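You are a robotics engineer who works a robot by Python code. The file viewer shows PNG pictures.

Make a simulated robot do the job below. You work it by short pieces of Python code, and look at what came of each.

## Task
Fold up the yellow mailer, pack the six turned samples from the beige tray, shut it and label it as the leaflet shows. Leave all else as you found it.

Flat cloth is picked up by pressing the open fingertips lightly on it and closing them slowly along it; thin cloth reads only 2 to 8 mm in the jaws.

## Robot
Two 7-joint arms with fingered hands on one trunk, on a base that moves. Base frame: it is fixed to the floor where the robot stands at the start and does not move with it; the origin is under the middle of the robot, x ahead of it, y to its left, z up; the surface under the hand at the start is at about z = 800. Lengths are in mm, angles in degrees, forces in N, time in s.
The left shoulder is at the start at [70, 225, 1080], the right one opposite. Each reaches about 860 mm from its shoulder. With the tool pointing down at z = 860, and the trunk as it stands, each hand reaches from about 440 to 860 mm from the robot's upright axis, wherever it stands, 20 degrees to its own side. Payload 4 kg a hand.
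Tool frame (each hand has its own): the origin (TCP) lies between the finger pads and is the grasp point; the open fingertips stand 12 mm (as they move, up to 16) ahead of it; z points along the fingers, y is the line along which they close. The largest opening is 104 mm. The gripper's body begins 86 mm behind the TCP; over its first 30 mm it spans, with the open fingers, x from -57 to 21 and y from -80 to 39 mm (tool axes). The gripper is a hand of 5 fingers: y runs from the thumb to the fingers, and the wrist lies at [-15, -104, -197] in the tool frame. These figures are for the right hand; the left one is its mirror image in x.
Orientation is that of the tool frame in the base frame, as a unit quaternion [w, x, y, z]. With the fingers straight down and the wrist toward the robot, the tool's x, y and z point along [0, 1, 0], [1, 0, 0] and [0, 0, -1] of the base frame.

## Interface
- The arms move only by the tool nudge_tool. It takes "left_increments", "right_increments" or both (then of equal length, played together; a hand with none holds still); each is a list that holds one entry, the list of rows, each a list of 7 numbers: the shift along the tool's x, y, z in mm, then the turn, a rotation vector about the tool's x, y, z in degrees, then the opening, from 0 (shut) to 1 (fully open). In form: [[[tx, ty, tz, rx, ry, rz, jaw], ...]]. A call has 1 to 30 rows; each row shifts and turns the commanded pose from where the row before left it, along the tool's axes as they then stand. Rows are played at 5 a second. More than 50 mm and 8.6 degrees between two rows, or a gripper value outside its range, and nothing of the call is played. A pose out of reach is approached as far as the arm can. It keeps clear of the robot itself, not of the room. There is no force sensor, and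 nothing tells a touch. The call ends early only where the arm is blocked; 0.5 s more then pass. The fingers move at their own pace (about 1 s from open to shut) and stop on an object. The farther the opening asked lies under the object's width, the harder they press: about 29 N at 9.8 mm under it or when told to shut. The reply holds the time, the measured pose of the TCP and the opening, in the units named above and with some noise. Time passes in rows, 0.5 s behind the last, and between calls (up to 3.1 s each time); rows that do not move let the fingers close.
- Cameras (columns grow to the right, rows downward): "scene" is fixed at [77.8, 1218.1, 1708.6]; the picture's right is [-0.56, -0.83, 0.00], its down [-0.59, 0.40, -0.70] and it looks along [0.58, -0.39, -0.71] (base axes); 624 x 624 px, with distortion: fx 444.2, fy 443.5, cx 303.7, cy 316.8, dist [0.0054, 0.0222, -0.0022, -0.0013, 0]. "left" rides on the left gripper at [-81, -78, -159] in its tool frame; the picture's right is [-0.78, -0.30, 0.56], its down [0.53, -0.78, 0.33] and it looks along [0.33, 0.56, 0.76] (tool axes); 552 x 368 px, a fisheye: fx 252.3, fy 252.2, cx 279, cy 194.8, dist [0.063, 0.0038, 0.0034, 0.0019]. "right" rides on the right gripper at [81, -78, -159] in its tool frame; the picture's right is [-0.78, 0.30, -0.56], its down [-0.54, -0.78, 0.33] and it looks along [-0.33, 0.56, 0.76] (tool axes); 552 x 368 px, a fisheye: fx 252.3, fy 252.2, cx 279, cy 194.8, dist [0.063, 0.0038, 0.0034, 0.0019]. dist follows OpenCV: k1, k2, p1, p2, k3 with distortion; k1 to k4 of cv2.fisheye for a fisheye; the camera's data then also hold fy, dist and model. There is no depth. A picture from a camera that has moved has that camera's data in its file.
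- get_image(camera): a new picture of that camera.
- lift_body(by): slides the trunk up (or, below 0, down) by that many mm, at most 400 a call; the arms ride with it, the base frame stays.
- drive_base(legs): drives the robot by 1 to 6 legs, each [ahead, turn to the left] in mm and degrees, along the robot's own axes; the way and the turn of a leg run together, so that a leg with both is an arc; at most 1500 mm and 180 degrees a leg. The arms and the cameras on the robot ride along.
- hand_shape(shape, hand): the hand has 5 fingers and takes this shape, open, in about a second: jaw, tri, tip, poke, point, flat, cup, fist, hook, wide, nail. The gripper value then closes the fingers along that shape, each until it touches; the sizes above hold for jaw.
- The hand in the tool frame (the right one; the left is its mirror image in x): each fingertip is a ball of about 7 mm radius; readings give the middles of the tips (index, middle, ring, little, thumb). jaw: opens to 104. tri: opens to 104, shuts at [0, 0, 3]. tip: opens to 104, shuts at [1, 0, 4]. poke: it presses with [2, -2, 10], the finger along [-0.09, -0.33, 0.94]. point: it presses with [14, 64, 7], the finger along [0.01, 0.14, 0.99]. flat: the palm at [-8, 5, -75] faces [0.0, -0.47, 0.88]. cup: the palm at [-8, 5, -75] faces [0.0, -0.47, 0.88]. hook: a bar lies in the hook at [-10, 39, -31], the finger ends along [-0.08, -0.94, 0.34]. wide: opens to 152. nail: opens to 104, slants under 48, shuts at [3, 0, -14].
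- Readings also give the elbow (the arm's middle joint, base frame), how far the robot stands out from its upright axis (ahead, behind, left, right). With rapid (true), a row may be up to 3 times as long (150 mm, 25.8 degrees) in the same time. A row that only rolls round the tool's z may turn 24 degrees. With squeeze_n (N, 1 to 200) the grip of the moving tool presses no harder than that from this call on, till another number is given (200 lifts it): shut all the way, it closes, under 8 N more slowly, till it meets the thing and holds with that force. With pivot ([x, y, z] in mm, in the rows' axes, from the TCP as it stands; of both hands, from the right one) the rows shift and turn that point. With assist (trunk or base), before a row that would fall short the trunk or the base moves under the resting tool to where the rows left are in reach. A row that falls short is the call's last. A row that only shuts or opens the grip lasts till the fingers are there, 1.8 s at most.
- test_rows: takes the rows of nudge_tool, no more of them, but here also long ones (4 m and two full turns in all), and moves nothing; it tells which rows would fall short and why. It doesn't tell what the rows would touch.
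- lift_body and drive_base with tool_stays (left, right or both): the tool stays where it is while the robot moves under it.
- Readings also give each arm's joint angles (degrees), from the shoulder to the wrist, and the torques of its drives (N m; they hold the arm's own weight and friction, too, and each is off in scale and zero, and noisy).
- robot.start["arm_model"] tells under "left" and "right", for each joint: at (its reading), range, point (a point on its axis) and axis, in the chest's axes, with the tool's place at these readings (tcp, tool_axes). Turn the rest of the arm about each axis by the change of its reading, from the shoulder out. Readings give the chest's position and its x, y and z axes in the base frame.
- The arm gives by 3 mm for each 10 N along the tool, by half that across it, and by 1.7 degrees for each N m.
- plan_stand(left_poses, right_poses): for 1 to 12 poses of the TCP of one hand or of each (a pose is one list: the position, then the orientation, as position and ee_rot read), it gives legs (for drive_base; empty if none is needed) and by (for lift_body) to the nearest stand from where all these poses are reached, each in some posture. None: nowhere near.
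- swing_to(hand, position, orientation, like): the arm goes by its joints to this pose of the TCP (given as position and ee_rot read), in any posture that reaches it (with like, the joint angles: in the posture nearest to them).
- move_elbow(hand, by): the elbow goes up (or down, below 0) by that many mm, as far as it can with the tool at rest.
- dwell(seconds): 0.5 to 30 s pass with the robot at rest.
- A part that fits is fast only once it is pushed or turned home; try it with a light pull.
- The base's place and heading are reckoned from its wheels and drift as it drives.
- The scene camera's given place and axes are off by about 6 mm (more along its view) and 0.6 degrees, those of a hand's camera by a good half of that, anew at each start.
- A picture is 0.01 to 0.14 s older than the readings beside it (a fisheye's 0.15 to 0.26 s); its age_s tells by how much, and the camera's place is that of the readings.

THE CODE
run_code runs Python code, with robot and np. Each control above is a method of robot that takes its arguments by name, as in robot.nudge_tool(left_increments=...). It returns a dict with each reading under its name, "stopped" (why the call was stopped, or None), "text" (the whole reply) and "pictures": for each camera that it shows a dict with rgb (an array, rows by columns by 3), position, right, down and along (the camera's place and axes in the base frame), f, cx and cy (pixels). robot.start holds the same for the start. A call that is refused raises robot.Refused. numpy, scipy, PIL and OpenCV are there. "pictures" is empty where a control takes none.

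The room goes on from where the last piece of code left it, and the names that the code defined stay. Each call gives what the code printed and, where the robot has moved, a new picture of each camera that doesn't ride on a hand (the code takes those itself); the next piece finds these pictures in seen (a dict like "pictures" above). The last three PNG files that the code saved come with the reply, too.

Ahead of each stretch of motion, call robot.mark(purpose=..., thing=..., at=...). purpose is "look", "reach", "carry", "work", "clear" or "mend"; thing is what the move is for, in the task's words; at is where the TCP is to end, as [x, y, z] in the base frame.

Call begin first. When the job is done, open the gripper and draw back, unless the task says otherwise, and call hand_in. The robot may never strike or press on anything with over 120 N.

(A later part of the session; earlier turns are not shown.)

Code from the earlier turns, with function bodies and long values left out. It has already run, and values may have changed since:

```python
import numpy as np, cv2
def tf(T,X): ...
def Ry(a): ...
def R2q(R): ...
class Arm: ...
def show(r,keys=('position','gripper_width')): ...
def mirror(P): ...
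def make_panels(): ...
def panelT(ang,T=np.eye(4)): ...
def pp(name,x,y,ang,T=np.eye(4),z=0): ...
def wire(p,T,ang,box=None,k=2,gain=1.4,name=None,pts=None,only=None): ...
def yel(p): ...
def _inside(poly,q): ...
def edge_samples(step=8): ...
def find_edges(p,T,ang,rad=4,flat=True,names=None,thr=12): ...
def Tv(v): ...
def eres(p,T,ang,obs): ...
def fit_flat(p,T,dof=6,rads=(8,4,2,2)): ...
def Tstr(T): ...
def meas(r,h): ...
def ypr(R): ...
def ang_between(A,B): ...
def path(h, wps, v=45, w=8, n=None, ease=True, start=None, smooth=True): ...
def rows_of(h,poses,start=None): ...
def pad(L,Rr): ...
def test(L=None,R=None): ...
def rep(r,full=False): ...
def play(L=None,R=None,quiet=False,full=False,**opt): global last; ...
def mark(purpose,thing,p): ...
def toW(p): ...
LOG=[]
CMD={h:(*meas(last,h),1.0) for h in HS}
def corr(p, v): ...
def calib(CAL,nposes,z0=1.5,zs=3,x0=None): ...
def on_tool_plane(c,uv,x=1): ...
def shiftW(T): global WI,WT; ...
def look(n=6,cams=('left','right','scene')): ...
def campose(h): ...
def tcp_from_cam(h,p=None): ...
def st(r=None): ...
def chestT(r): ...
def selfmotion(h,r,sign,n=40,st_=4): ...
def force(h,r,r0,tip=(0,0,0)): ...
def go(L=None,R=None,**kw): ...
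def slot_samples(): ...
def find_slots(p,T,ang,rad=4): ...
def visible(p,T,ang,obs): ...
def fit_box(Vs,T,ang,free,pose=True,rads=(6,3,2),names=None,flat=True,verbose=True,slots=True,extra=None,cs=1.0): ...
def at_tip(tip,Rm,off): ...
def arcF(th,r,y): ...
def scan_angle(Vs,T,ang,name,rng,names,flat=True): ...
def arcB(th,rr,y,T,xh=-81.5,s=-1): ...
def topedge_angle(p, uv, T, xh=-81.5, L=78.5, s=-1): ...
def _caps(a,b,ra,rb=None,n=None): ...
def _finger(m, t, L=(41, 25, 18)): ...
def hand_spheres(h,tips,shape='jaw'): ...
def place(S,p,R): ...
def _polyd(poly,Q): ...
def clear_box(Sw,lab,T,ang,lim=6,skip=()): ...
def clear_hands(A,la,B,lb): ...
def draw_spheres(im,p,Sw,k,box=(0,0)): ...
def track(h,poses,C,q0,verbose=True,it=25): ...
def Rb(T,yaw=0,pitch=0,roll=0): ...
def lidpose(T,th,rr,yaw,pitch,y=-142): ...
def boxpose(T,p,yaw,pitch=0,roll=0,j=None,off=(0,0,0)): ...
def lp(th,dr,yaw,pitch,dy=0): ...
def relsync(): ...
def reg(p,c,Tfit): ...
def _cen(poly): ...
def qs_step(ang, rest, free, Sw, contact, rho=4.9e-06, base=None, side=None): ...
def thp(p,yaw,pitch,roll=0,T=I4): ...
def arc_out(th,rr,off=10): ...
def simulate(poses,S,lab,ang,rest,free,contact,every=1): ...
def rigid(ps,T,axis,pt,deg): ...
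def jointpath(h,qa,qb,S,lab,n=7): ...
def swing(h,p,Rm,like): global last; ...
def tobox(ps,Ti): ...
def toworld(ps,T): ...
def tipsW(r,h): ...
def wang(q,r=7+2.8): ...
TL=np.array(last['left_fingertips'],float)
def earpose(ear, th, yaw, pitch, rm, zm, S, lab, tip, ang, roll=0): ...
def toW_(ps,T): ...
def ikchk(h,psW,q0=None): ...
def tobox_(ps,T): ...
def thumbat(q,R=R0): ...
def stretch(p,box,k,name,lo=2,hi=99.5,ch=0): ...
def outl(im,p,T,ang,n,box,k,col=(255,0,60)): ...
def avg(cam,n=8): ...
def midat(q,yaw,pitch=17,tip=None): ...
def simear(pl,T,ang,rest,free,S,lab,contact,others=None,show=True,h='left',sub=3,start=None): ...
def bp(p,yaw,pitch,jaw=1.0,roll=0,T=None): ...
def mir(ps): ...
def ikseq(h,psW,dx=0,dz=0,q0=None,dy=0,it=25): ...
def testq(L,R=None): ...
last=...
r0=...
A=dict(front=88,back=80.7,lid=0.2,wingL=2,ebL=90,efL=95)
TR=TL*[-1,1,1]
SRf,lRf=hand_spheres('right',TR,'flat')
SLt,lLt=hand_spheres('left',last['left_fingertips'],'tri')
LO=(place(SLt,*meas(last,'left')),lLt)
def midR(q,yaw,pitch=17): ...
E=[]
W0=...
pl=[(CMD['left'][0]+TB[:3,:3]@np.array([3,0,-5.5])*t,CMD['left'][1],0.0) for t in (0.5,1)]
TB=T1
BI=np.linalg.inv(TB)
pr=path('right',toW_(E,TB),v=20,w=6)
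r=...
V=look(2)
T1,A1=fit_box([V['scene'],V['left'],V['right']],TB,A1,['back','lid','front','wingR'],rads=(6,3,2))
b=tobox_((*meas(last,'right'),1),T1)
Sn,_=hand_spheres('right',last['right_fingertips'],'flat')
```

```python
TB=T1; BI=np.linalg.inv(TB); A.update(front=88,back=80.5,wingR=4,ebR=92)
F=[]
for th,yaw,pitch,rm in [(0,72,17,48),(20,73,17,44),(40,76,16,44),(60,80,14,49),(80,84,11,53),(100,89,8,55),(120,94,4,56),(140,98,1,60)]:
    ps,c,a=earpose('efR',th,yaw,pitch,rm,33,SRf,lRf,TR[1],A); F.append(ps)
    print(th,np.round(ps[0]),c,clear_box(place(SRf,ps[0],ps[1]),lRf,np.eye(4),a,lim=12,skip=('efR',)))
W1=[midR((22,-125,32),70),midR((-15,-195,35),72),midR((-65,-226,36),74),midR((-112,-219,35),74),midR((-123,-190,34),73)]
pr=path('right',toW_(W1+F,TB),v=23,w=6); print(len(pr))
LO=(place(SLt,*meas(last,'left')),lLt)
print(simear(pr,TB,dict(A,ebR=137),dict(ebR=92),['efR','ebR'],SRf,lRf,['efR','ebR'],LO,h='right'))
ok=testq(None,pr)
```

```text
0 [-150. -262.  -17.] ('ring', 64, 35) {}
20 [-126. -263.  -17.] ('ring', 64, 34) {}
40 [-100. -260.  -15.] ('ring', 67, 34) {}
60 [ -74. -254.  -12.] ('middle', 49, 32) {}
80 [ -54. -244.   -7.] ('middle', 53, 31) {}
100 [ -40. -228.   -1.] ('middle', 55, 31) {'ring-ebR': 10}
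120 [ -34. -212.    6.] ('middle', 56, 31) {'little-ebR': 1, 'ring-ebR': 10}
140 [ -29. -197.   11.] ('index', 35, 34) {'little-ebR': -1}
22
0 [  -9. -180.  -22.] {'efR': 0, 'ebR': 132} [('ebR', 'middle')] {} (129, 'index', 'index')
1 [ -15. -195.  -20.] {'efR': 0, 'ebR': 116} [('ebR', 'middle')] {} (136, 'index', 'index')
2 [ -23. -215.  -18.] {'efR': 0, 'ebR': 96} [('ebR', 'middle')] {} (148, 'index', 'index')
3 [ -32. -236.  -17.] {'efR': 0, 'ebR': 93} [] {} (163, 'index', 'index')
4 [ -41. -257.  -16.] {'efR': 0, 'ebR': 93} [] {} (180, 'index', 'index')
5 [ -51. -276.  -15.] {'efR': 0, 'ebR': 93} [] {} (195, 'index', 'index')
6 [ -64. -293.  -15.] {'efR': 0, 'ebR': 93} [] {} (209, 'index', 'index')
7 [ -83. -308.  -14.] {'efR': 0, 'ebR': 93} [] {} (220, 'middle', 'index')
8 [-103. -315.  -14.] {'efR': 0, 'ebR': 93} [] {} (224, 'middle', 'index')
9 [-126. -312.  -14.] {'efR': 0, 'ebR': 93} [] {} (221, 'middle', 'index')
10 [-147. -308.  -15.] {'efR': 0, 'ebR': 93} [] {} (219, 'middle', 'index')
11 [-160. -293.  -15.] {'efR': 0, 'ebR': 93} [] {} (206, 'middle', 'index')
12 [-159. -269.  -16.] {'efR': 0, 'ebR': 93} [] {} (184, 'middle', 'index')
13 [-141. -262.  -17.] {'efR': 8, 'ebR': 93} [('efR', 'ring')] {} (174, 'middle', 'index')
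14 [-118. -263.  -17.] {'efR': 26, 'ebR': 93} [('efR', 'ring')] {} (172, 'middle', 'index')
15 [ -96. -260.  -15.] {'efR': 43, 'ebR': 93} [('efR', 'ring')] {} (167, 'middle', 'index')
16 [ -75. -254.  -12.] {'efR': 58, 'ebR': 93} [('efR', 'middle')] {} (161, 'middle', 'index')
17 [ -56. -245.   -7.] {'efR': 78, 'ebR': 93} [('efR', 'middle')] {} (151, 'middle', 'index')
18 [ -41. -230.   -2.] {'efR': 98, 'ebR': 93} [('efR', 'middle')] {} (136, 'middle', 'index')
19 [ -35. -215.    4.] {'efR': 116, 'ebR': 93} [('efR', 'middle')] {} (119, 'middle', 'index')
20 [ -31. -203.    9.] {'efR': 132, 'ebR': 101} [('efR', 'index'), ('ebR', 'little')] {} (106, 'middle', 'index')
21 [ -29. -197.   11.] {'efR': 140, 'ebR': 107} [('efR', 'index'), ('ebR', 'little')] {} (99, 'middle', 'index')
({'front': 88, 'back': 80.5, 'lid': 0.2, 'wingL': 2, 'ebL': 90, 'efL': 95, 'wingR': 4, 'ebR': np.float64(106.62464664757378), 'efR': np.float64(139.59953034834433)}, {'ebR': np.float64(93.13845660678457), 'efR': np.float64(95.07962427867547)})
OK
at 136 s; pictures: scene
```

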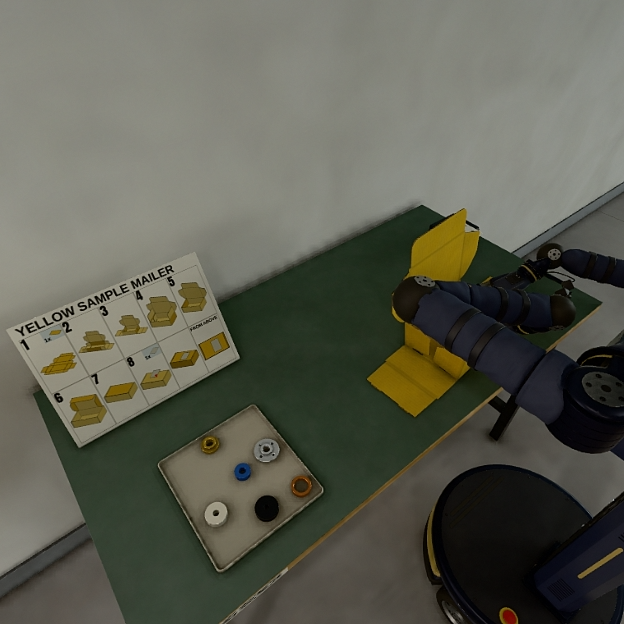

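```python
mark('work','yellow mailer: front right ear',pr[-1][0])
r=play(None,pr)
V=look(2)
A1=dict(A,efR=138,ebR=105)
T1,A1=fit_box([V['scene'],V['left'],V['right']],TB,A1,['back','lid','front','wingR'],rads=(6,3,2))
wire(V['right'],T1,A1,name='b.png')
wire(V['left'],T1,A1,name='c.png');
b=tobox_((*meas(last,'right'),1),T1); Sn,_=hand_spheres('right',last['right_fingertips'],'flat')
print(qs_step(dict(A1,efR=135),dict(efR=85),['efR'],place(Sn,b[0],b[1]),['efR']))
```

```text
t=140.5 stopped=None
 l p=[-135.6  -23.5   60.9] dev=[ 2.  -1.1  4.9] ypr=[5.2 1.2 0.1] dang=0.3 w=0.0 el=[-85. 240. 322.] q=[  90.    7. -106.  131.   51. -104.  131.]
 r p=[ -64.8 -234.8   12.5] dev=[ 1.2  0.1 -0.4] ypr=[1.03e+02 9.00e-01 1.00e-01] dang=0.2 w=0.1 el=[-294. -481.  160.] q=[ 33.  52. -35. 104.  96. -88. -68.]
([-55.0, -36.6, 1.5], [5.05, 0.0, 0.0]) {'front': 88.6, 'back': 79.7, 'lid': 0.8, 'wingL': 2.0, 'ebL': 90.0, 'efL': 95.0, 'wingR': 4.1, 'ebR': 105.0, 'efR': 138.0} [160, 63, 92] 0.18 [[-0.1, 0.1, 0.0], [-1.2, -0.8, 1.5], [-3.5, 1.4, -2.1]]
({'front': np.float64(88.615795247021), 'back': np.float64(79.7483973066405), 'lid': np.float64(0.7559714382959422), 'wingL': 2, 'ebL': 90, 'efL': 95, 'wingR': np.float64(4.095077946619112), 'ebR': 105, 'efR': np.float64(136.61099322304457)}, {'efR': np.float64(92.68879457843566)}, [('efR', np.float64(-0.47888029060042037), 52)])
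at 140 s; pictures: scene, b.png, c.png
```

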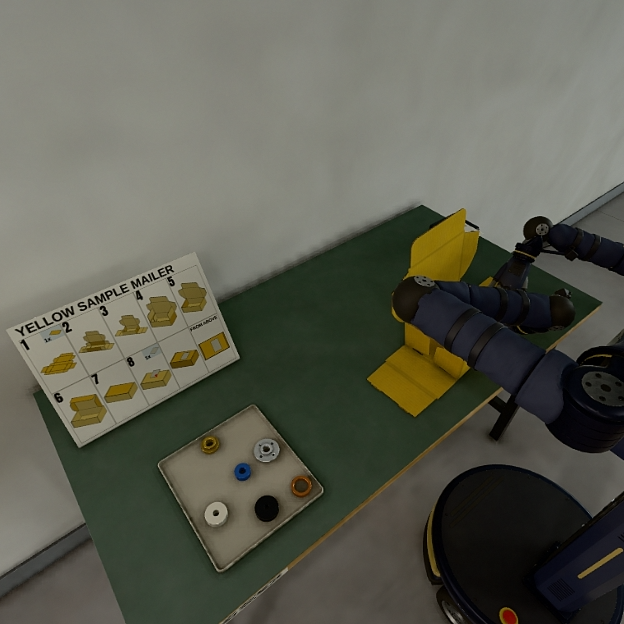

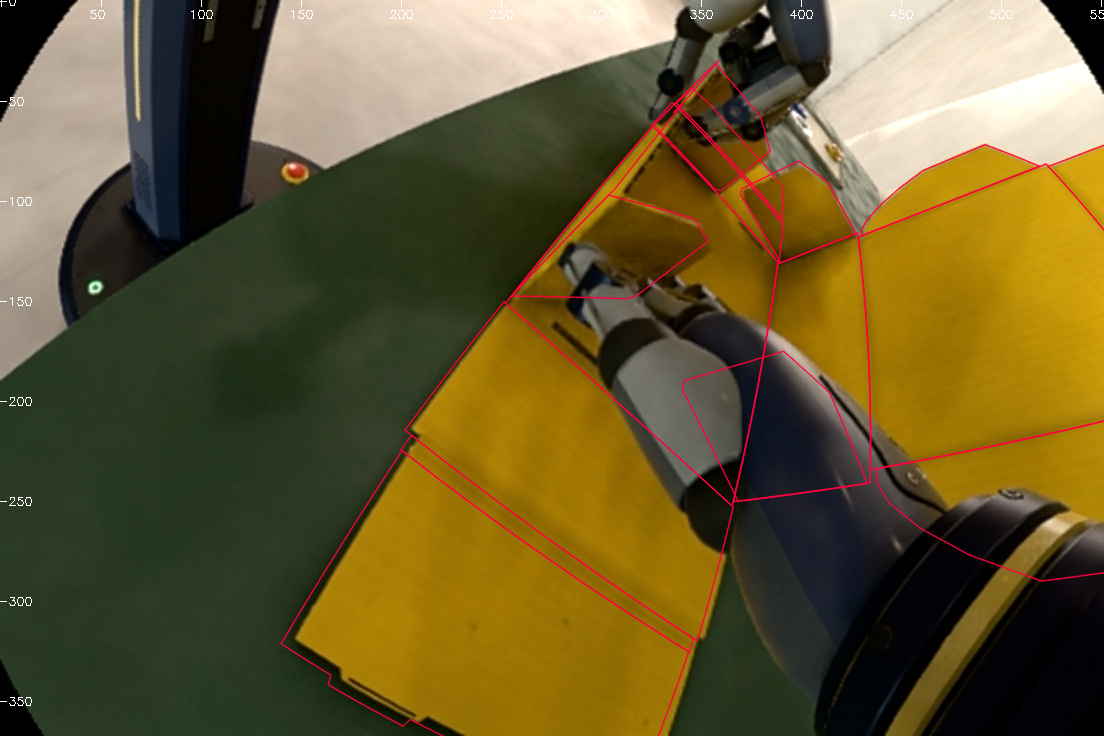

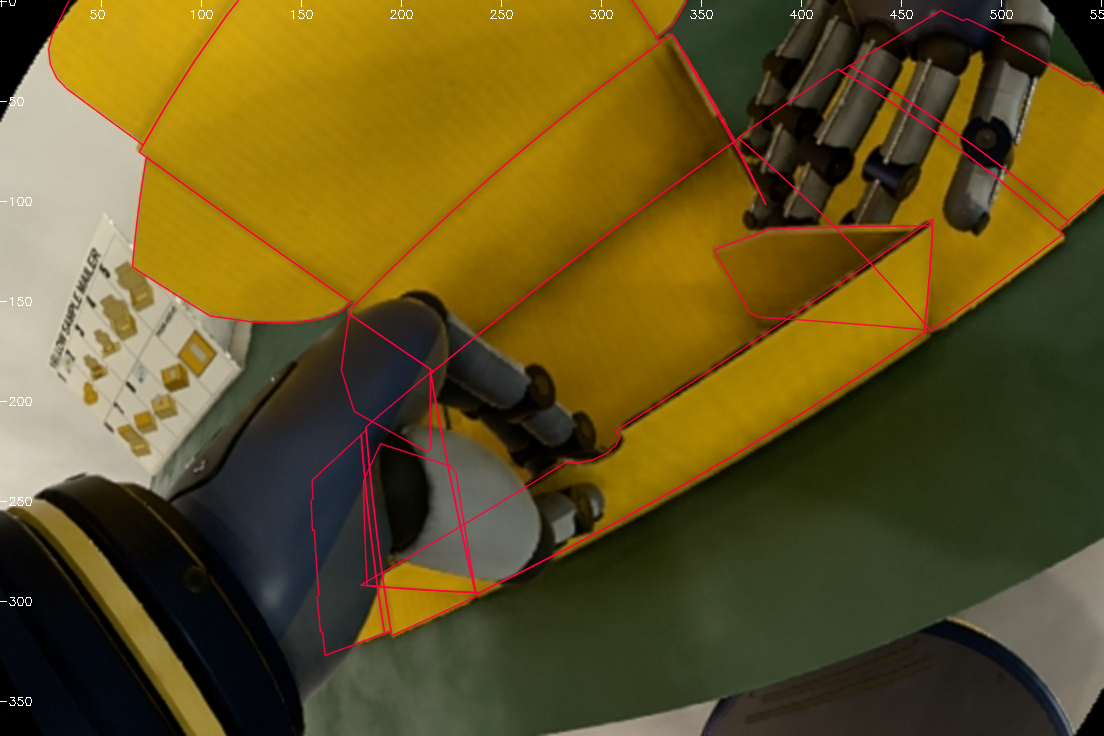

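```python
TB=T1; BI=np.linalg.inv(TB); A.update(front=88.3,back=80,wingR=4,ebR=92,efR=93)
TB0=TB.copy(); HOLD=CMD['left']
def tipT(a,T=None):
    T=TB0 if T is None else T
    M=np.eye(4); M[:3,:3]=Ry(a); h=np.array([81.5,0,-1.5]); M[:3,3]=h-M[:3,:3]@h; return T@M
def tipL(a,press=0,frac=1.0):
    p=HOLD[0]+[0,0,5.0*(1-press)]; M=tipT(a)@np.linalg.inv(TB0); M2=tipT(a*frac)@np.linalg.inv(TB0)
    return (tf(M,p),M2[:3,:3]@HOLD[1],0.0)
W2=[midR((-38,-125,34),95,3),midR((-42,-220,36),88,12),midR((-50,-305,30),83,20),midR((-54,-318,18),81,22),midR((-54,-312,10),80,22)]
pr=path('right',toW_(W2,TB),v=32,w=6); print(len(pr))
simear(pr,TB,dict(A,ebR=105,efR=137),dict(ebR=92,efR=93),['efR','ebR'],SRf,lRf,['efR','ebR'],LO,h='right')
for fr in (1,0.5):
    pl=[CMD['left']]*(len(pr)-3)+[tipL(0,0.4,fr),tipL(2,0,fr),tipL(6,0,fr),tipL(10,0,fr),tipL(13,0,fr),tipL(14,0,fr)]
    print(*ikseq('left',pl[-6:])); testq(pl,pr)
for y in (-312,-290,-270,-255):
    b=midR((-54,y,10),80,22); w=toW_([b],TB)[0]; print(y,clear_box(place(SRf,w[0],w[1]),lRf,tipT(14),A,lim=10))
```

```text
10
0 [ -32. -206.   11.] {'efR': 131, 'ebR': 99} [('efR', 'index'), ('ebR', 'little')] {} (107, 'middle', 'index')
1 [ -39. -226.    9.] {'efR': 109, 'ebR': 92} [('efR', 'middle')] {} (126, 'middle', 'index')
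2 [ -46. -254.    6.] {'efR': 93, 'ebR': 92} [] {} (153, 'middle', 'index')
3 [ -51. -283.    1.] {'efR': 93, 'ebR': 92} [] {} (182, 'middle', 'index')
4 [ -56. -311.   -4.] {'efR': 93, 'ebR': 92} [] {} (212, 'middle', 'index')
5 [ -61. -340.   -9.] {'efR': 93, 'ebR': 92} [] {} (243, 'middle', 'index')
6 [ -66. -370.  -15.] {'efR': 93, 'ebR': 92} [] {} (275, 'middle', 'index')
7 [ -72. -394.  -24.] {'efR': 93, 'ebR': 92} [] {} (301, 'index', 'cam')
8 [ -80. -406.  -40.] {'efR': 93, 'ebR': 92} [] {} (318, 'middle', 'cam')
9 [ -81. -399.  -48.] {'efR': 93, 'ebR': 92} [] {'ring-table': 5, 'middle-table': 4, 'index-table': 2} (313, 'middle', 'index')
[68 29 37 13 92 16 38] 0.0 [ 102   14 -103  125   72  -86  119] [-94. 278. 395.]
OK
[66 29 37 13 97 16 38] 0.0 [ 104   11 -105  128   67  -89  125] [-93. 261. 401.]
OK
-312 {'ring-table': 6, 'middle-table': 6, 'index-table': 3}
-290 {'ring-table': 6, 'middle-table': 6, 'index-table': 3}
-270 {'ring-inR': 5, 'middle-inR': 7, 'ring-table': 6, 'middle-table': 6, 'index-table': 3}
-255 {'little-inR': 0, 'ring-inR': 1, 'middle-inR': 4, 'ring-table': 6, 'middle-table': 6, 'index-table': 3}
at 140 s; pictures: scene
```

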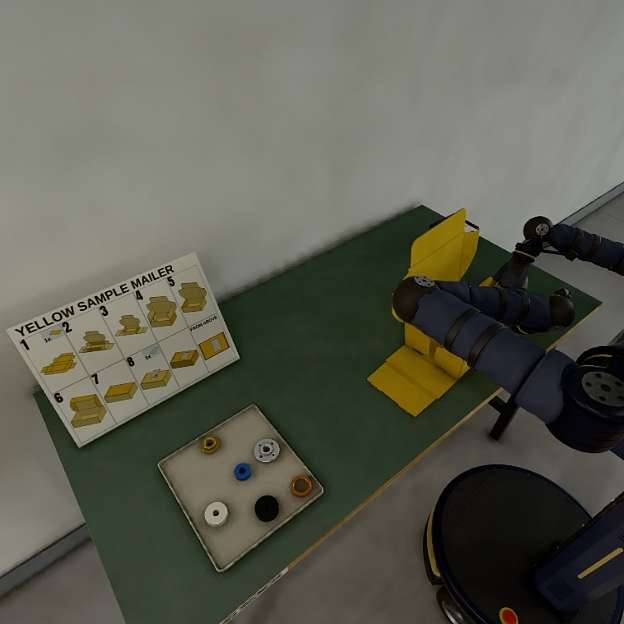

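```python
W2=[midR((-38,-125,34),95,3),midR((-42,-220,36),88,12),midR((-50,-305,30),83,20),midR((-54,-320,20),81,22),midR((-54,-316,12),80,22)]
pr=path('right',toW_(W2,TB),v=30,w=6); print(len(pr))
pl=[CMD['left']]*(len(pr)-4)+[tipL(0,0.4),tipL(1,0),tipL(4,0),tipL(8,0),tipL(11.5,0),tipL(13.5,0),tipL(14,0)]
if testq(pl,pr):
    mark('reach','yellow mailer: right side wall',pr[-1][0])
    r=play(pl,pr,full=True)
V=look(2)
A1=dict(A,back=76)
T1,A1=fit_box6([V['scene'],V['left'],V['right']],tipT(14),A1,['back','lid','front'],rads=(8,4,2))
wire(V['scene'],T1,A1,(330,180,600,430),3,name='a.png')
wire(V['right'],T1,A1,name='b.png')
wire(V['left'],T1,A1,name='c.png');
```

```text
10
OK
t=144.0 stopped=None
 l p=[-119.6  -20.5   99.1] dev=[-1.5  0.2  0.6] ypr=[  5.  -12.7  -0.3] dang=0.4 w=0.0 el=[-88. 286. 343.] q=[ 92.  16. -95. 125.  68. -96. 115.]
    tips [[-8.6, 3.9, 3.2], [8.5, 5.1, 3.2], [25.1, -3.8, -64.8], [36.8, -5.8, -71.0], [-1.7, -7.7, 1.6]] tq [14.81, 0.74, 6.19, 1.07, -0.4, -0.19, 0.11]
 r p=[ -99.6 -443.6  -45.1] dev=[ 0.8  1.9 -0.6] ypr=[85.1 22.1 -0.1] dang=0.2 w=0.1 el=[-384. -522.  186.] q=[   9.   64.  -17.   68.  126.  -90. -108.]
    tips [[11.0, 93.9, -21.2], [-11.3, 106.1, -18.8], [-32.0, 97.0, -23.2], [-55.7, 75.2, -36.9], [40.2, 56.0, -47.6]] tq [4.47, 17.95, 6.27, 1.4, 0.77, -0.33, 0.06]
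([-53.8, -38.6, 21.8], [4.25, 14.15, -0.17]) {'front': 88.3, 'back': 78.8, 'lid': 0.9, 'wingL': 2.0, 'ebL': 90.0, 'efL': 95.0, 'wingR': 4.0, 'ebR': 92.0, 'efR': 93.0} [119, 91, 105] 0.18 [[-0.1, 0.1, -0.1], [0.5, -0.7, 1.3], [0.8, 0.4, -2.2]]
at 144 s; pictures: scene, a.png, b.png, c.png
```

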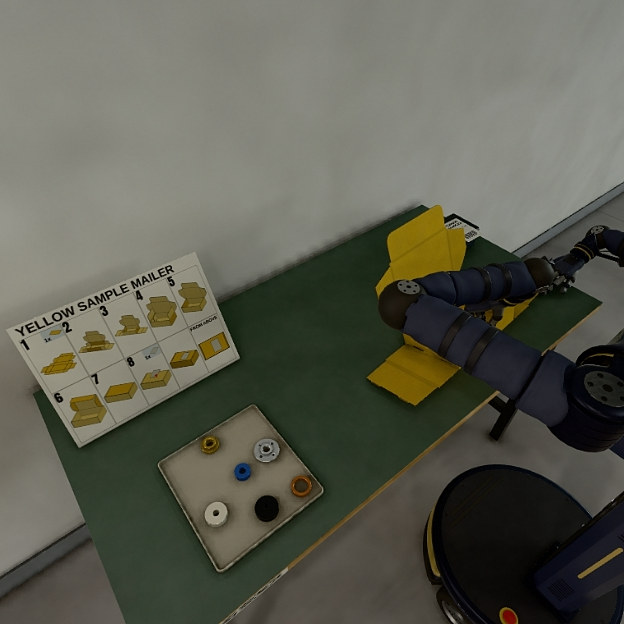

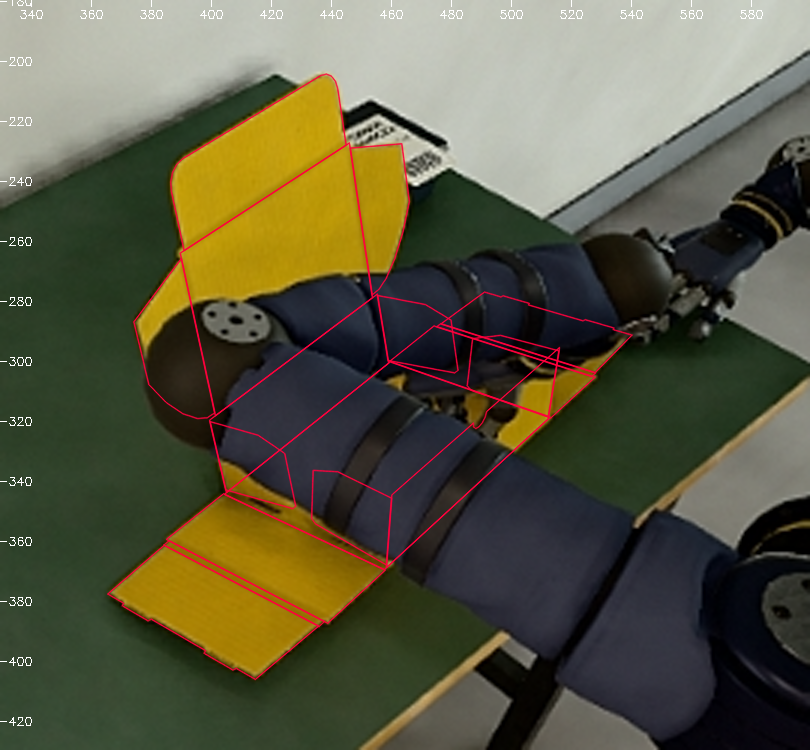

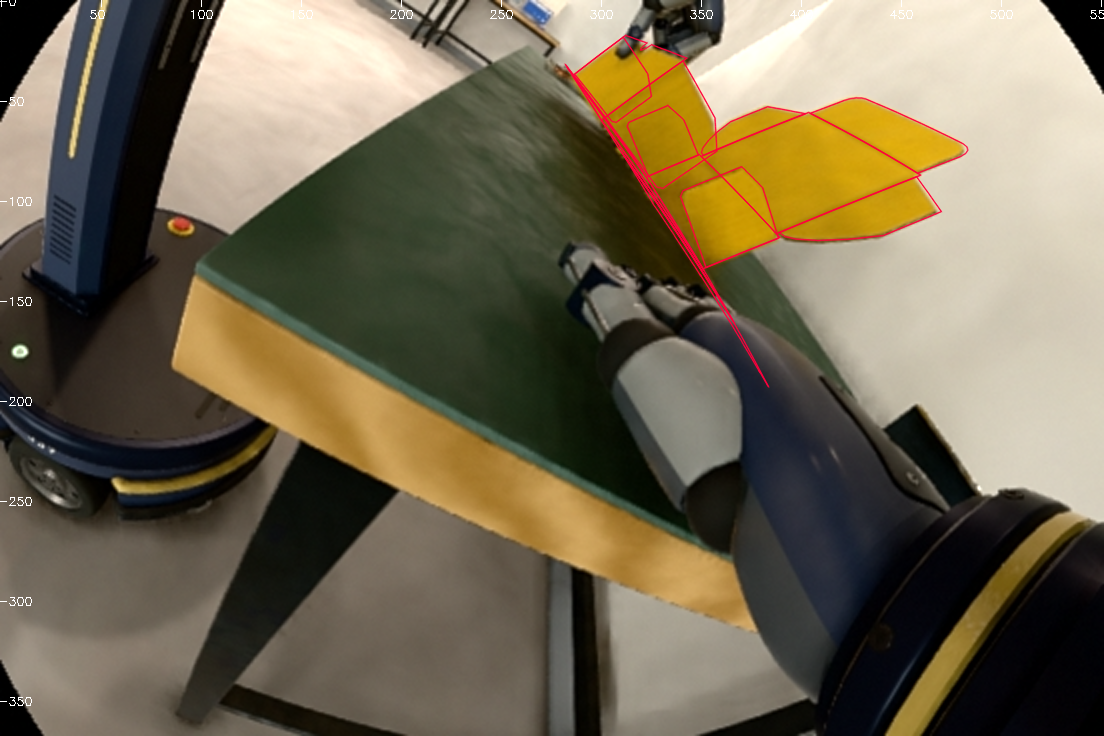

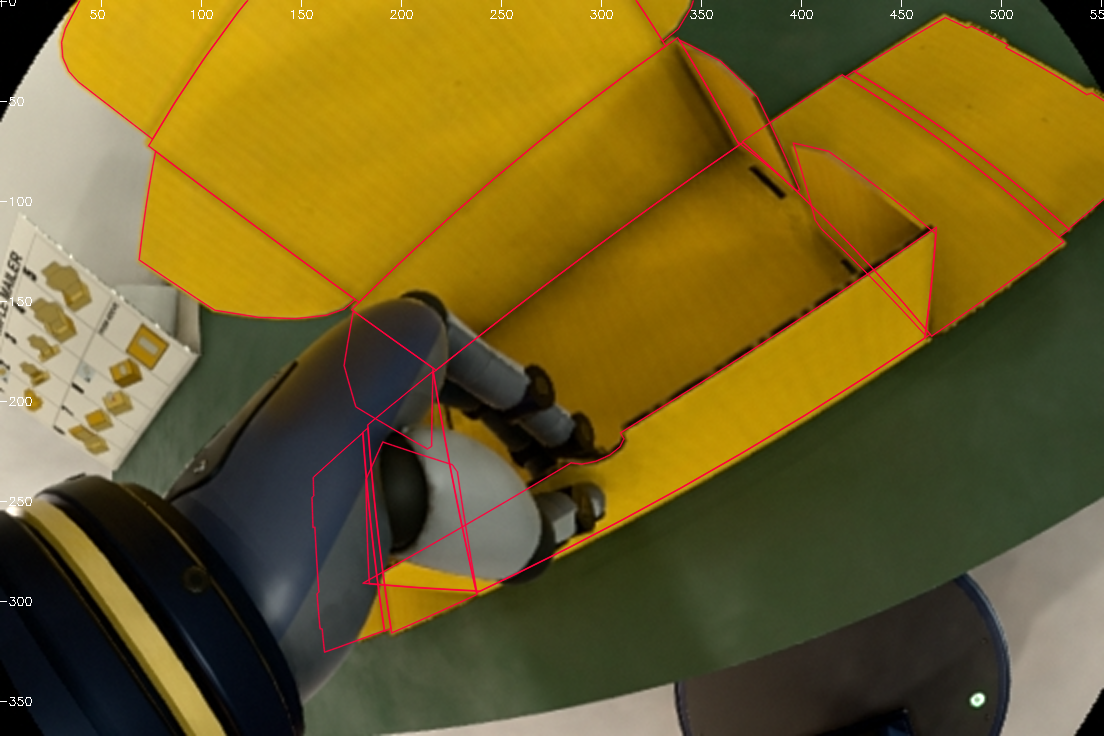

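```python
def fM(t): return t if t<20.75 else 20.75+0.2*(t-20.75)
def fI(m): return m if m<20.75 else 20.75+(m-20.75)/0.2
def chain(t0,t1,t2,d,off=0):
    # (u inward, z): side wall, strip, point at d on the inner panel moved by off to its outer side
    e=lambda a:np.array([-np.cos(np.radians(a)),np.sin(np.radians(a))])
    H1=78.5*e(t0); H2=H1+7*e(t0+t1); ph=t0+t1+t2
    return H1,H2,H2+d*e(ph)+off*e(ph-90)
def freechain(t0,d):
    t1=t2=0
    for i in range(30):
        l2=d; l1=d+7*np.cos(np.radians(t2)); l0=l1+78.5*np.cos(np.radians(t1+t2)); F_=fM(t0)*165/l0
        t1=fI(F_*l1/159); t2=fI(F_*l2/159)
    return t0,t1,t2
def blocked(s,d,t0=90):
    from scipy.optimize import brentq
    t2=brentq(lambda t2:t2+fI(fM(t2)*(d+7*np.cos(np.radians(t2)))/d)-s,0.1,170); return t0,s-t2,t2
d=45
ST=[freechain(t,d) for t in (20,32,45,58,70,80,90)]+[blocked(s,d) for s in (36,48)]
for s_ in ST: print(np.round(s_),np.round(chain(*s_,d,9.8)[2],1))
def uzR(u,z,x): return (x,-129.5+u,z)
P=[chain(*s_,d,9.8)[2] for s_ in ST]
xs=[-40,-25,-12,-4,-2,-2,-2,-2,-2]; yaws=[82,85,88,90,90,90,90,90,90]; pit=[22,22,23,24,25,25,25,25,25]
Wu=[midR((-54,-280,12),80,22),midR((-52,-266,20),80,22)]
Wr=[midR(uzR(p[0],p[1],x),y,pt) for p,x,y,pt in zip(P,xs,yaws,pit)]
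TB=TB0.copy()
pr1=path('right',toW_(Wu+Wr[:1],TB),v=15,w=6); print(len(pr1))
pr2=path('right',toW_(Wr[1:],TB),v=22,w=6,start=pr1[-1]); print(len(pr2))
for p in pr1: print(np.round(tf(np.linalg.inv(TB),p[0]+p[1]@TR[1])),clear_box(place(SRf,p[0],p[1]),lRf,T1,A,lim=6))
LOh=(place(SLt,HOLD[0],HOLD[1]),lLt)
for w,s_ in zip(Wr,ST):
    a=dict(A,sideR=s_[0],stripR=s_[1],inR=s_[2]); ww=toW_([w],TB)[0]
    print(np.round(s_),clear_box(place(SRf,w[0],w[1]),lRf,np.eye(4),a,lim=6),clear_hands(place(SRf,ww[0],ww[1]),lRf,*LOh))
print(*ikseq('right',pr1+pr2)); testq(None,pr1+pr2)
```

```text
[20.  8.  7.] [-122.2   48.5]
[32. 10.  8.] [-108.1   74.6]
[45. 11. 10.] [-87.   98.2]
[58. 12. 11.] [-60.8 116. ]
[70. 13. 12.] [-33.5 126.4]
[80. 14. 12.] [ -9.4 130.2]
[90. 15. 13.] [ 15.  129.4]
[90. 19. 17.] [ 20.8 127.3]
[90. 29. 19.] [ 30.2 122. ]
8
12
[ -54. -311.   12.] {'index-table': 5}
[ -55. -300.   12.] {'index-table': 5}
[ -54. -286.   12.] {'index-table': 5}
[ -53. -273.   14.] {'ring-inR': 1, 'middle-inR': 3}
[ -51. -263.   23.] {'little-inR': 5, 'ring-inR': -7, 'middle-inR': -8, 'index-inR': 0}
[ -47. -256.   34.] {'ring-inR': 0, 'middle-inR': -6, 'index-inR': -8}
[ -43. -252.   44.] {'middle-inR': 5, 'index-inR': -3}
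[ -40. -252.   49.] {'index-inR': 2}
[20.  8.  7.] {'middle-inR': 0} (251, 'middle', 'index')
[32. 10.  8.] {'middle-inR': 0} (236, 'index', 'cam')
[45. 11. 10.] {'middle-inR': 0} (216, 'middle', 'palm')
[58. 12. 11.] {'middle-inR': 0} (190, 'middle', 'palm')
[70. 13. 12.] {'middle-inR': 0} (164, 'middle', 'palm')
[80. 14. 12.] {'middle-inR': 0} (141, 'middle', 'palm')
[90. 15. 13.] {'middle-inR': 0} (118, 'middle', 'index')
[90. 19. 17.] {'middle-inR': 0} (113, 'middle', 'index')
[90. 29. 19.] {'middle-inR': 0, 'index-inR': 6} (105, 'middle', 'index')
[ 67  75 123  47  42  23  67] 0.0 [ 27  52 -24  97 117 -82 -74] [-316. -487.  150.]
OK
at 144 s; pictures: scene
```

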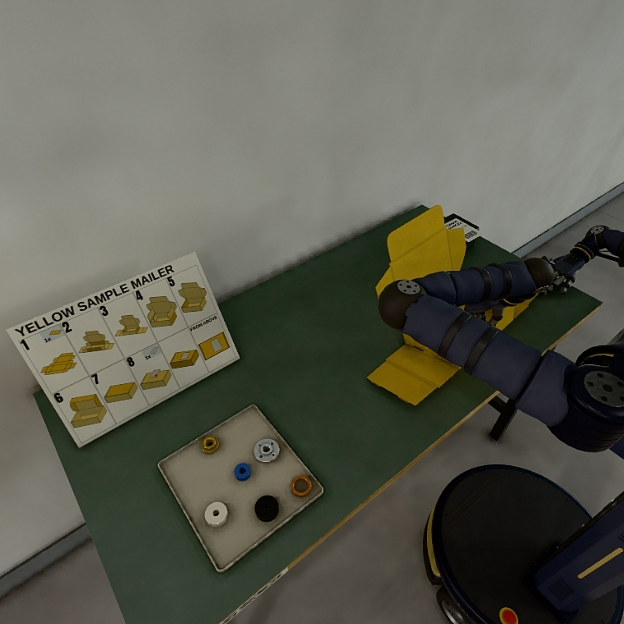

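```python
pr=path('right',toW_(Wu+Wr[:1],TB),v=15,w=6,n=11)
pl=[CMD['left']]*4+[tipL(13,0),tipL(10,0),tipL(6.5,0),tipL(3,0),tipL(0.7,0),tipL(0,0.5),tipL(0,1.0)]
if testq(pl,pr):
    mark('work','yellow mailer: right side wall',toW_(Wr,TB)[-1][0])
    r=play(pl,pr,full=True)
V=look(2)
A1=dict(A,back=79,sideR=20,stripR=7,inR=7)
T1,A1=fit_box([V['scene'],V['left'],V['right']],TB0,A1,['back','lid','front','sideR','stripR'],rads=(8,4,2))
wire(V['right'],T1,A1,name='b.png')
wire(V['left'],T1,A1,name='c.png'); print(force('left',r,r0,np.zeros(3)))
```

```text
OK
t=146.8 stopped=None
 l p=[-139.3  -22.    60.2] dev=[-1.7  0.3  4.2] ypr=[ 5.4  1.  -0.2] dang=0.4 w=0.0 el=[-84. 240. 322.] q=[  90.    7. -106.  132.   51. -104.  131.]
    tips [[-10.1, 3.1, 4.5], [7.9, 3.7, 3.0], [25.1, -3.8, -64.8], [36.8, -5.8, -71.0], [-1.7, -7.7, 1.6]] tq [11.2, -0.13, 3.92, 1.54, 0.1, 0.23, 0.01]
 r p=[ -88.1 -380.4   -8.5] dev=[ 0.8  0.4 -0.5] ypr=[87.  21.8 -0.1] dang=0.3 w=0.1 el=[-387. -527.  195.] q=[  8.  66. -16.  83. 126. -83. -97.]
    tips [[11.0, 93.9, -21.2], [-10.5, 104.5, -19.6], [-32.0, 97.0, -23.2], [-55.7, 75.2, -36.9], [40.2, 56.0, -47.6]] tq [4.44, 17.1, 7.3, 1.56, 0.99, -0.2, 0.04]
([-56.6, -37.1, 1.5], [4.93, 0.0, 0.0]) {'front': 87.0, 'back': 78.0, 'lid': 2.3, 'wingL': 2.0, 'ebL': 90.0, 'efL': 95.0, 'wingR': 4.0, 'ebR': 92.0, 'efR': 93.0, 'sideR': 21.0, 'stripR': 3.7, 'inR': 7.0} [185, 86, 122] 0.17 [[-0.0, 0.1, -0.0], [0.6, 0.1, -0.7], [0.2, 1.5, -0.1]]
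[-0.5  0.4 12.2]
at 147 s; pictures: scene, b.png, c.png
```

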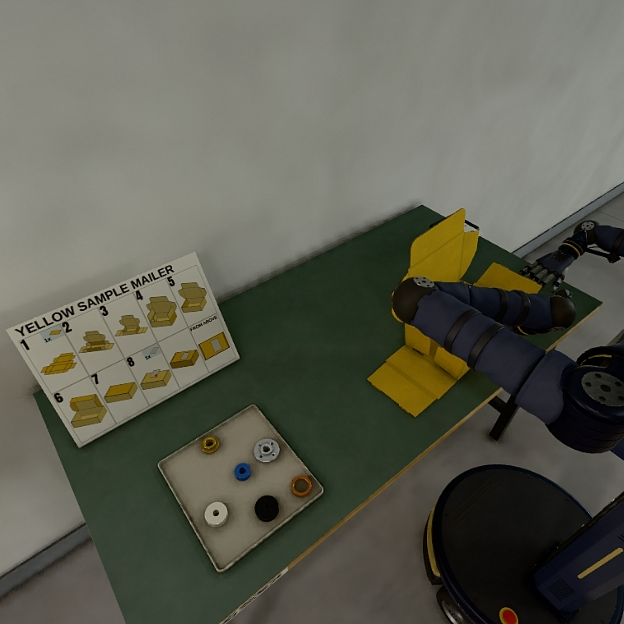

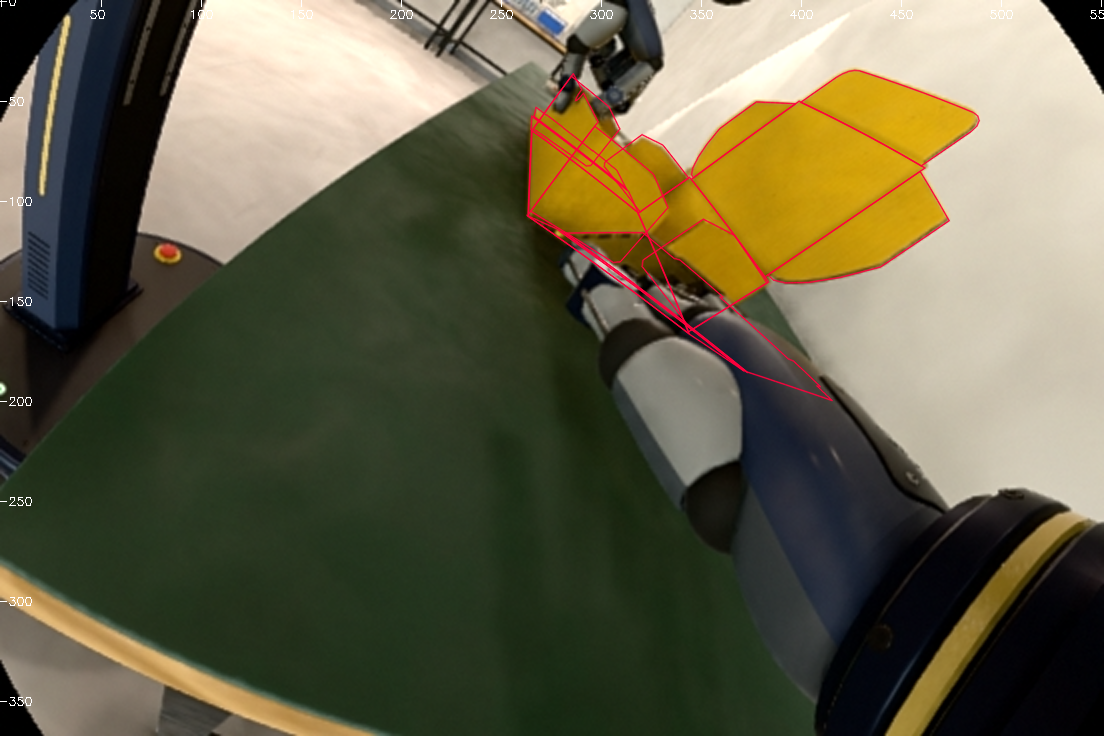

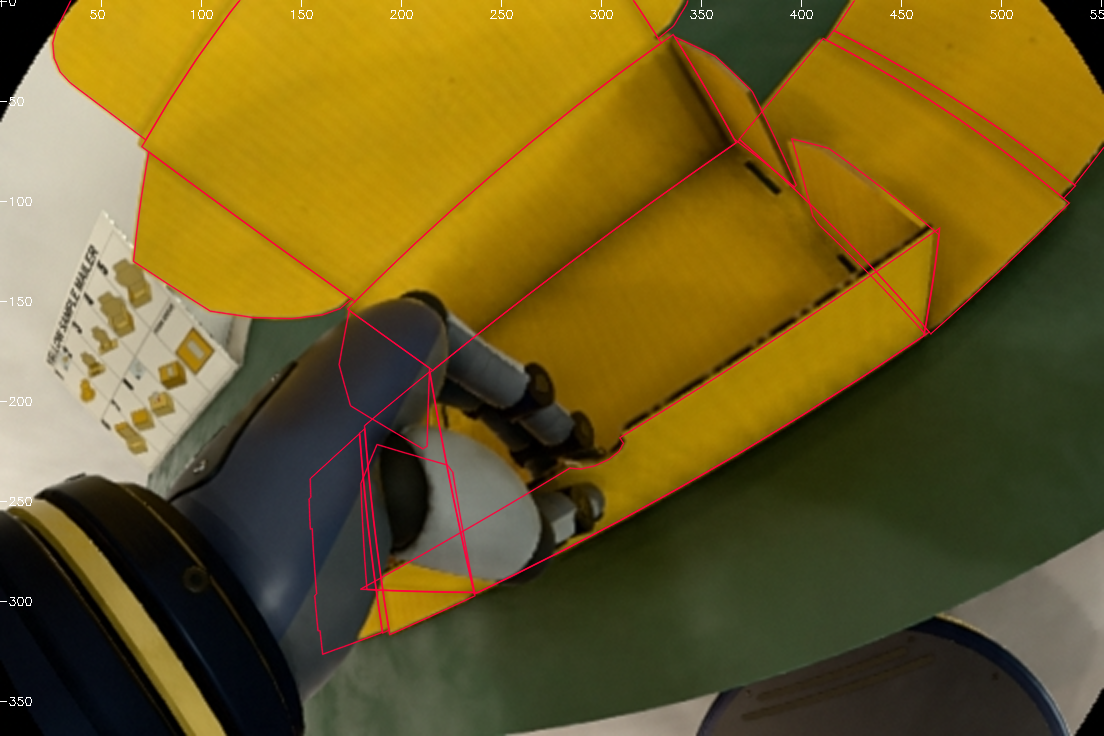

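```python
TB=T1; BI=np.linalg.inv(TB); A.update(front=87.5,back=79,lid=1)
ds=[45,45,45,46,48,50,52,55,58]
ST=[freechain(t,d) for t,d in zip((20,32,45,58,70,80,90),ds)]+[blocked(s,d) for s,d in zip((38,46),ds[7:])]
P=[chain(*s_,d,9.8)[2] for s_,d in zip(ST,ds)]; print(np.round(P))
Wr=[midR(uzR(p[0],p[1],x),y,pt) for p,x,y,pt in zip(P,xs,yaws,pit)]
pr=path('right',toW_(Wr[1:],TB),v=20,w=6); print(len(pr))
if testq(None,pr):
    r=play(None,pr,full=True)
V=look(2)
A1=dict(A,sideR=90,stripR=24,inR=22)
T1,A1=fit_box([V['scene'],V['left'],V['right']],TB,A1,['back','lid','front','sideR','stripR'],rads=(8,4,2))
wire(V['scene'],T1,A1,(330,180,600,430),3,name='a.png')
wire(V['right'],T1,A1,name='b.png')
wire(V['left'],T1,A1,name='c.png'); print(force('left',r,r0,np.zeros(3)))
```

```text
[[-122.   49.]
 [-108.   75.]
 [ -87.   98.]
 [ -61.  117.]
 [ -32.  129.]
 [  -6.  135.]
 [  21.  135.]
 [  29.  134.]
 [  38.  132.]]
13
OK
t=149.9 stopped=None
 l p=[-139.3  -22.    60.2] dev=[-1.7  0.3  4.2] ypr=[ 5.4  1.  -0.2] dang=0.4 w=0.0 el=[-84. 240. 322.] q=[  90.    7. -106.  132.   51. -104.  131.]
    tips [[-10.1, 3.1, 4.5], [7.9, 3.7, 3.0], [25.1, -3.8, -64.8], [36.8, -5.8, -71.0], [-1.7, -7.7, 1.6]] tq [11.65, -0.32, 3.94, 1.47, -0.05, 0.35, 0.04]
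 r p=[ -54.6 -217.    72.5] dev=[ 0.1 -0.3  1.6] ypr=[95.2 25.5 -0. ] dang=0.6 w=0.1 el=[-314. -489.  157.] q=[ 28.  53. -25.  99. 118. -81. -73.]
    tips [[11.2, 94.1, -22.2], [-10.5, 105.8, -20.0], [-32.0, 97.0, -23.2], [-55.7, 75.2, -36.9], [40.2, 56.0, -47.6]] tq [6.09, 10.05, 6.15, 2.38, 0.82, 0.24, 0.02]
([-55.7, -37.0, 1.5], [5.06, 0.0, 0.0]) {'front': 86.7, 'back': 78.8, 'lid': 1.4, 'wingL': 2.0, 'ebL': 90.0, 'efL': 95.0, 'wingR': 4.0, 'ebR': 92.0, 'efR': 93.0, 'sideR': 89.0, 'stripR': 20.2, 'inR': 22.0} [165, 87, 96] 0.19 [[-0.1, 0.0, 0.0], [-1.0, -0.1, -0.4], [-1.1, 1.2, -1.8]]
[-0.8  1.1 12.3]
at 150 s; pictures: scene, a.png, b.png, c.png
```

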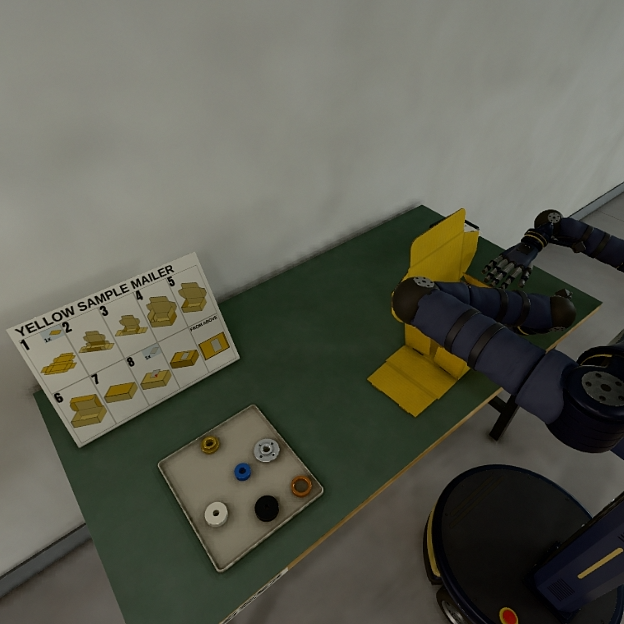

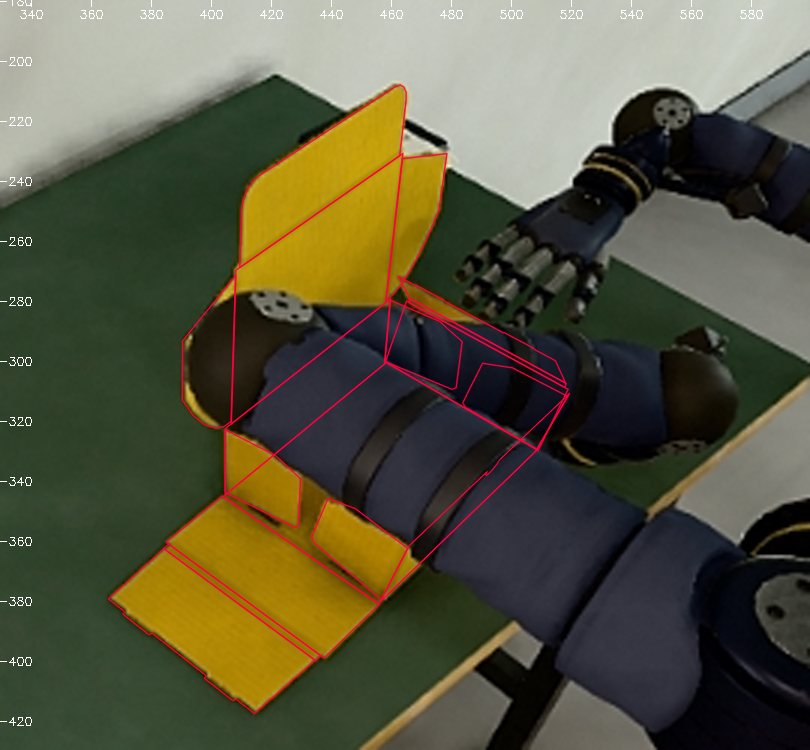

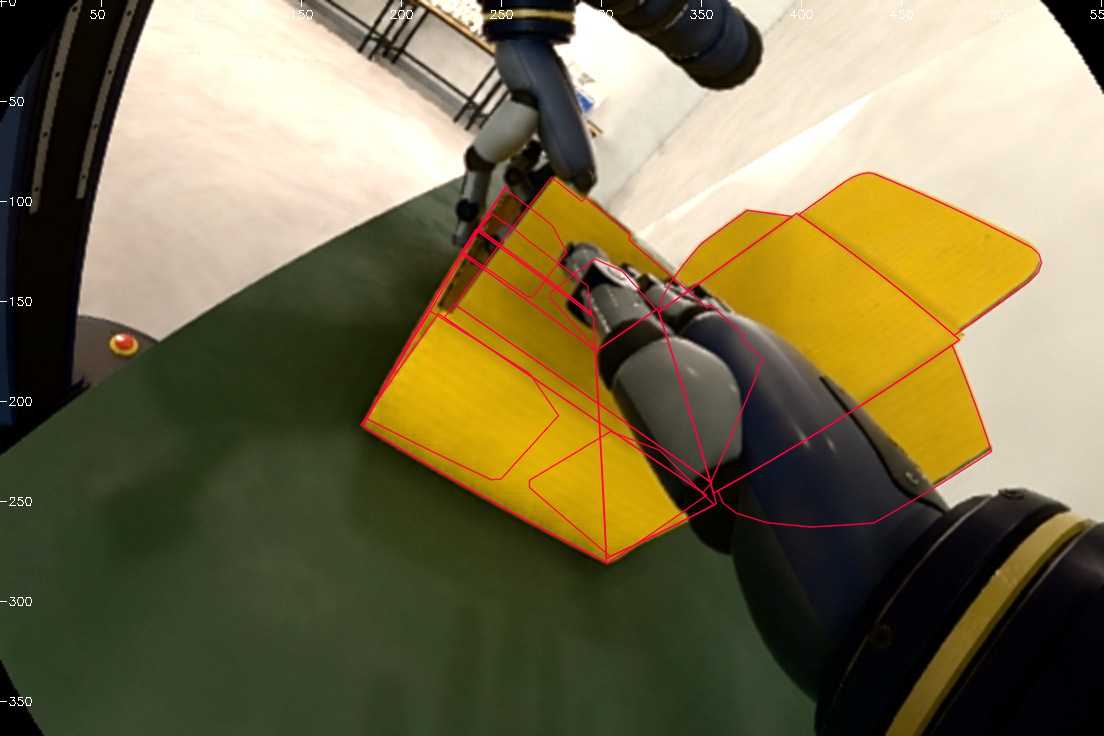

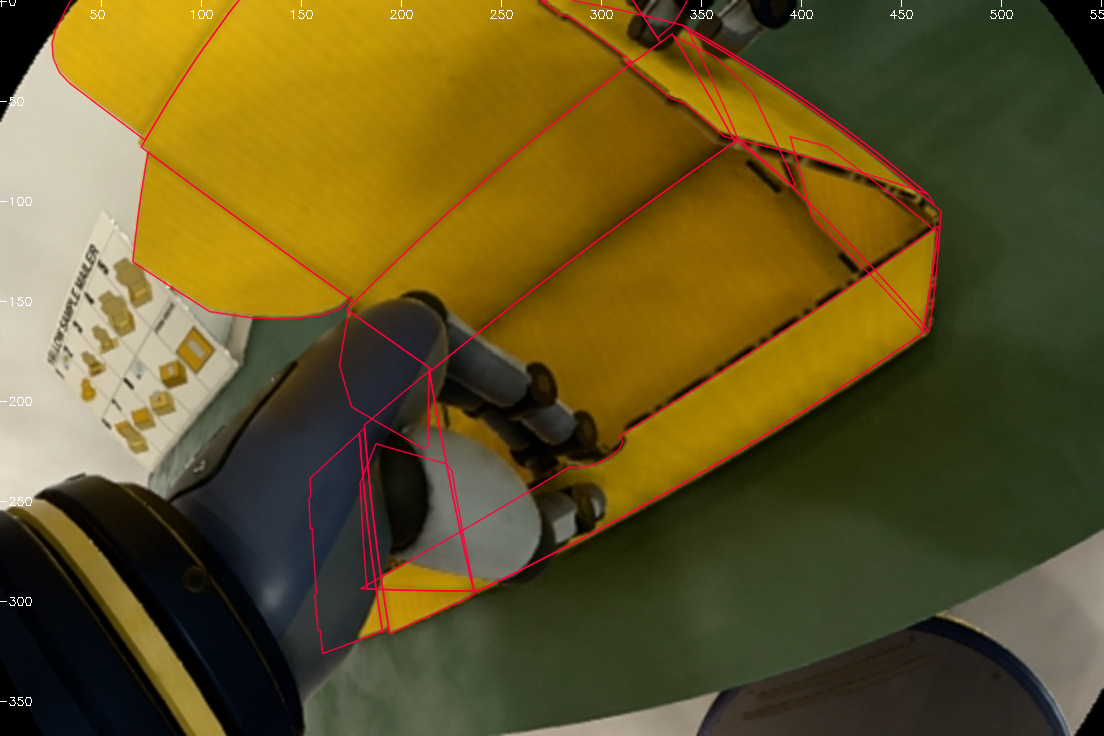

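```python
TB=T1; BI=np.linalg.inv(TB)
last=robot.hand_shape(shape='wide',hand='right'); rep(last,True)
TW=np.array(last['right_fingertips']); print(np.round(tf(BI,tipsW(last,'right')),1))
V=look(2)
A1=dict(A,sideR=88,stripR=15,inR=15)
T1,A1=fit_box([V['scene'],V['left'],V['right']],TB,A1,['back','lid','front','sideR','stripR'],rads=(10,6,3,2))
wire(V['scene'],T1,A1,(330,180,600,430),3,name='a.png')
wire(V['right'],T1,A1,name='b.png')
wire(V['left'],T1,A1,name='c.png');
J=[(x['right_gripper_width'],x['right_fingertips']) for x in LOG if x.get('right_shape')=='jaw']+[(x['left_gripper_width'],x['left_fingertips']) for x in LOG if x.get('left_shape')=='jaw']
seenw=set()
for w_,t_ in sorted(J,key=lambda x:x[0]):
    if round(w_/4) not in seenw: seenw.add(round(w_/4)); print(w_,t_)
```

```text
t=150.8 stopped=None
 l p=[-139.3  -21.9   60.2] dev=[-1.7  0.4  4.2] ypr=[ 5.4  1.  -0.2] dang=0.4 w=0.0 el=[-84. 240. 322.] q=[  90.    7. -106.  132.   51. -104.  131.]
    tips [[-10.1, 3.1, 4.5], [7.9, 3.7, 3.0], [25.1, -3.8, -64.8], [36.8, -5.8, -71.0], [-1.7, -7.7, 1.6]] tq [11.6, -0.41, 4.12, 1.5, 0.04, 0.29, -0.01]
 r p=[ -54.7 -217.    72.8] dev=[-0.  -0.3  1.9] ypr=[95.  25.5 -0.2] dang=0.5 w=127.5 el=[-313. -492.  154.] q=[ 27.  53. -25.  99. 119. -81. -73.]
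    tips [[5.8, 83.5, -14.7], [-11.3, 89.1, -15.3], [-27.6, 86.2, -17.8], [-47.1, 77.2, -37.1], [12.3, -74.3, -8.7]] tq [6.36, 10.34, 5.65, 1.79, 0.37, 0.04, 0.02]
[[ -20.9 -110.4  120.5]
 [  -3.8 -105.6  123.5]
 [  12.5 -109.3  124.6]
 [  31.9 -125.8  138.2]
 [ -27.3 -250.2   47.1]]
([-55.6, -37.0, 1.5], [5.07, 0.0, 0.0]) {'front': 86.5, 'back': 78.7, 'lid': 1.5, 'wingL': 2.0, 'ebL': 90.0, 'efL': 95.0, 'wingR': 4.0, 'ebR': 92.0, 'efR': 93.0, 'sideR': 90.0, 'stripR': 23.2, 'inR': 15.0} [167, 86, 95] 0.18 [[-0.1, 0.1, 0.0], [-0.7, 0.0, -0.2], [-1.2, 1.0, -1.7]]
0.0 [[1.3, 4.8, 4.1], [-11.8, 4.3, 3.4], [-27.3, 3.1, 0.3], [-42.0, 0.5, -12.9], [-1.6, -7.9, 2.1]]
13.3 [[-6.3, 14.4, 4.0], [10.5, 15.2, 3.9], [26.3, 16.0, 0.1], [42.7, 17.1, -12.8], [-0.7, -14.6, 3.4]]
14.3 [[-6.3, 14.4, 4.0], [10.5, 15.2, 3.9], [26.3, 16.0, 0.1], [42.7, 17.1, -12.8], [0.1, -16.3, 3.7]]
29.7 [[6.1, 22.7, 3.4], [-10.7, 21.9, 4.0], [-27.7, 22.9, -0.2], [-42.5, 25.7, -12.5], [0.4, -23.3, 2.9]]
95.4 [[-6.3, 56.3, 2.4], [10.9, 55.5, 4.7], [27.8, 55.4, 1.2], [43.2, 55.8, -17.9], [0.7, -55.3, 2.5]]
at 151 s; pictures: scene, a.png, b.png, c.png
```

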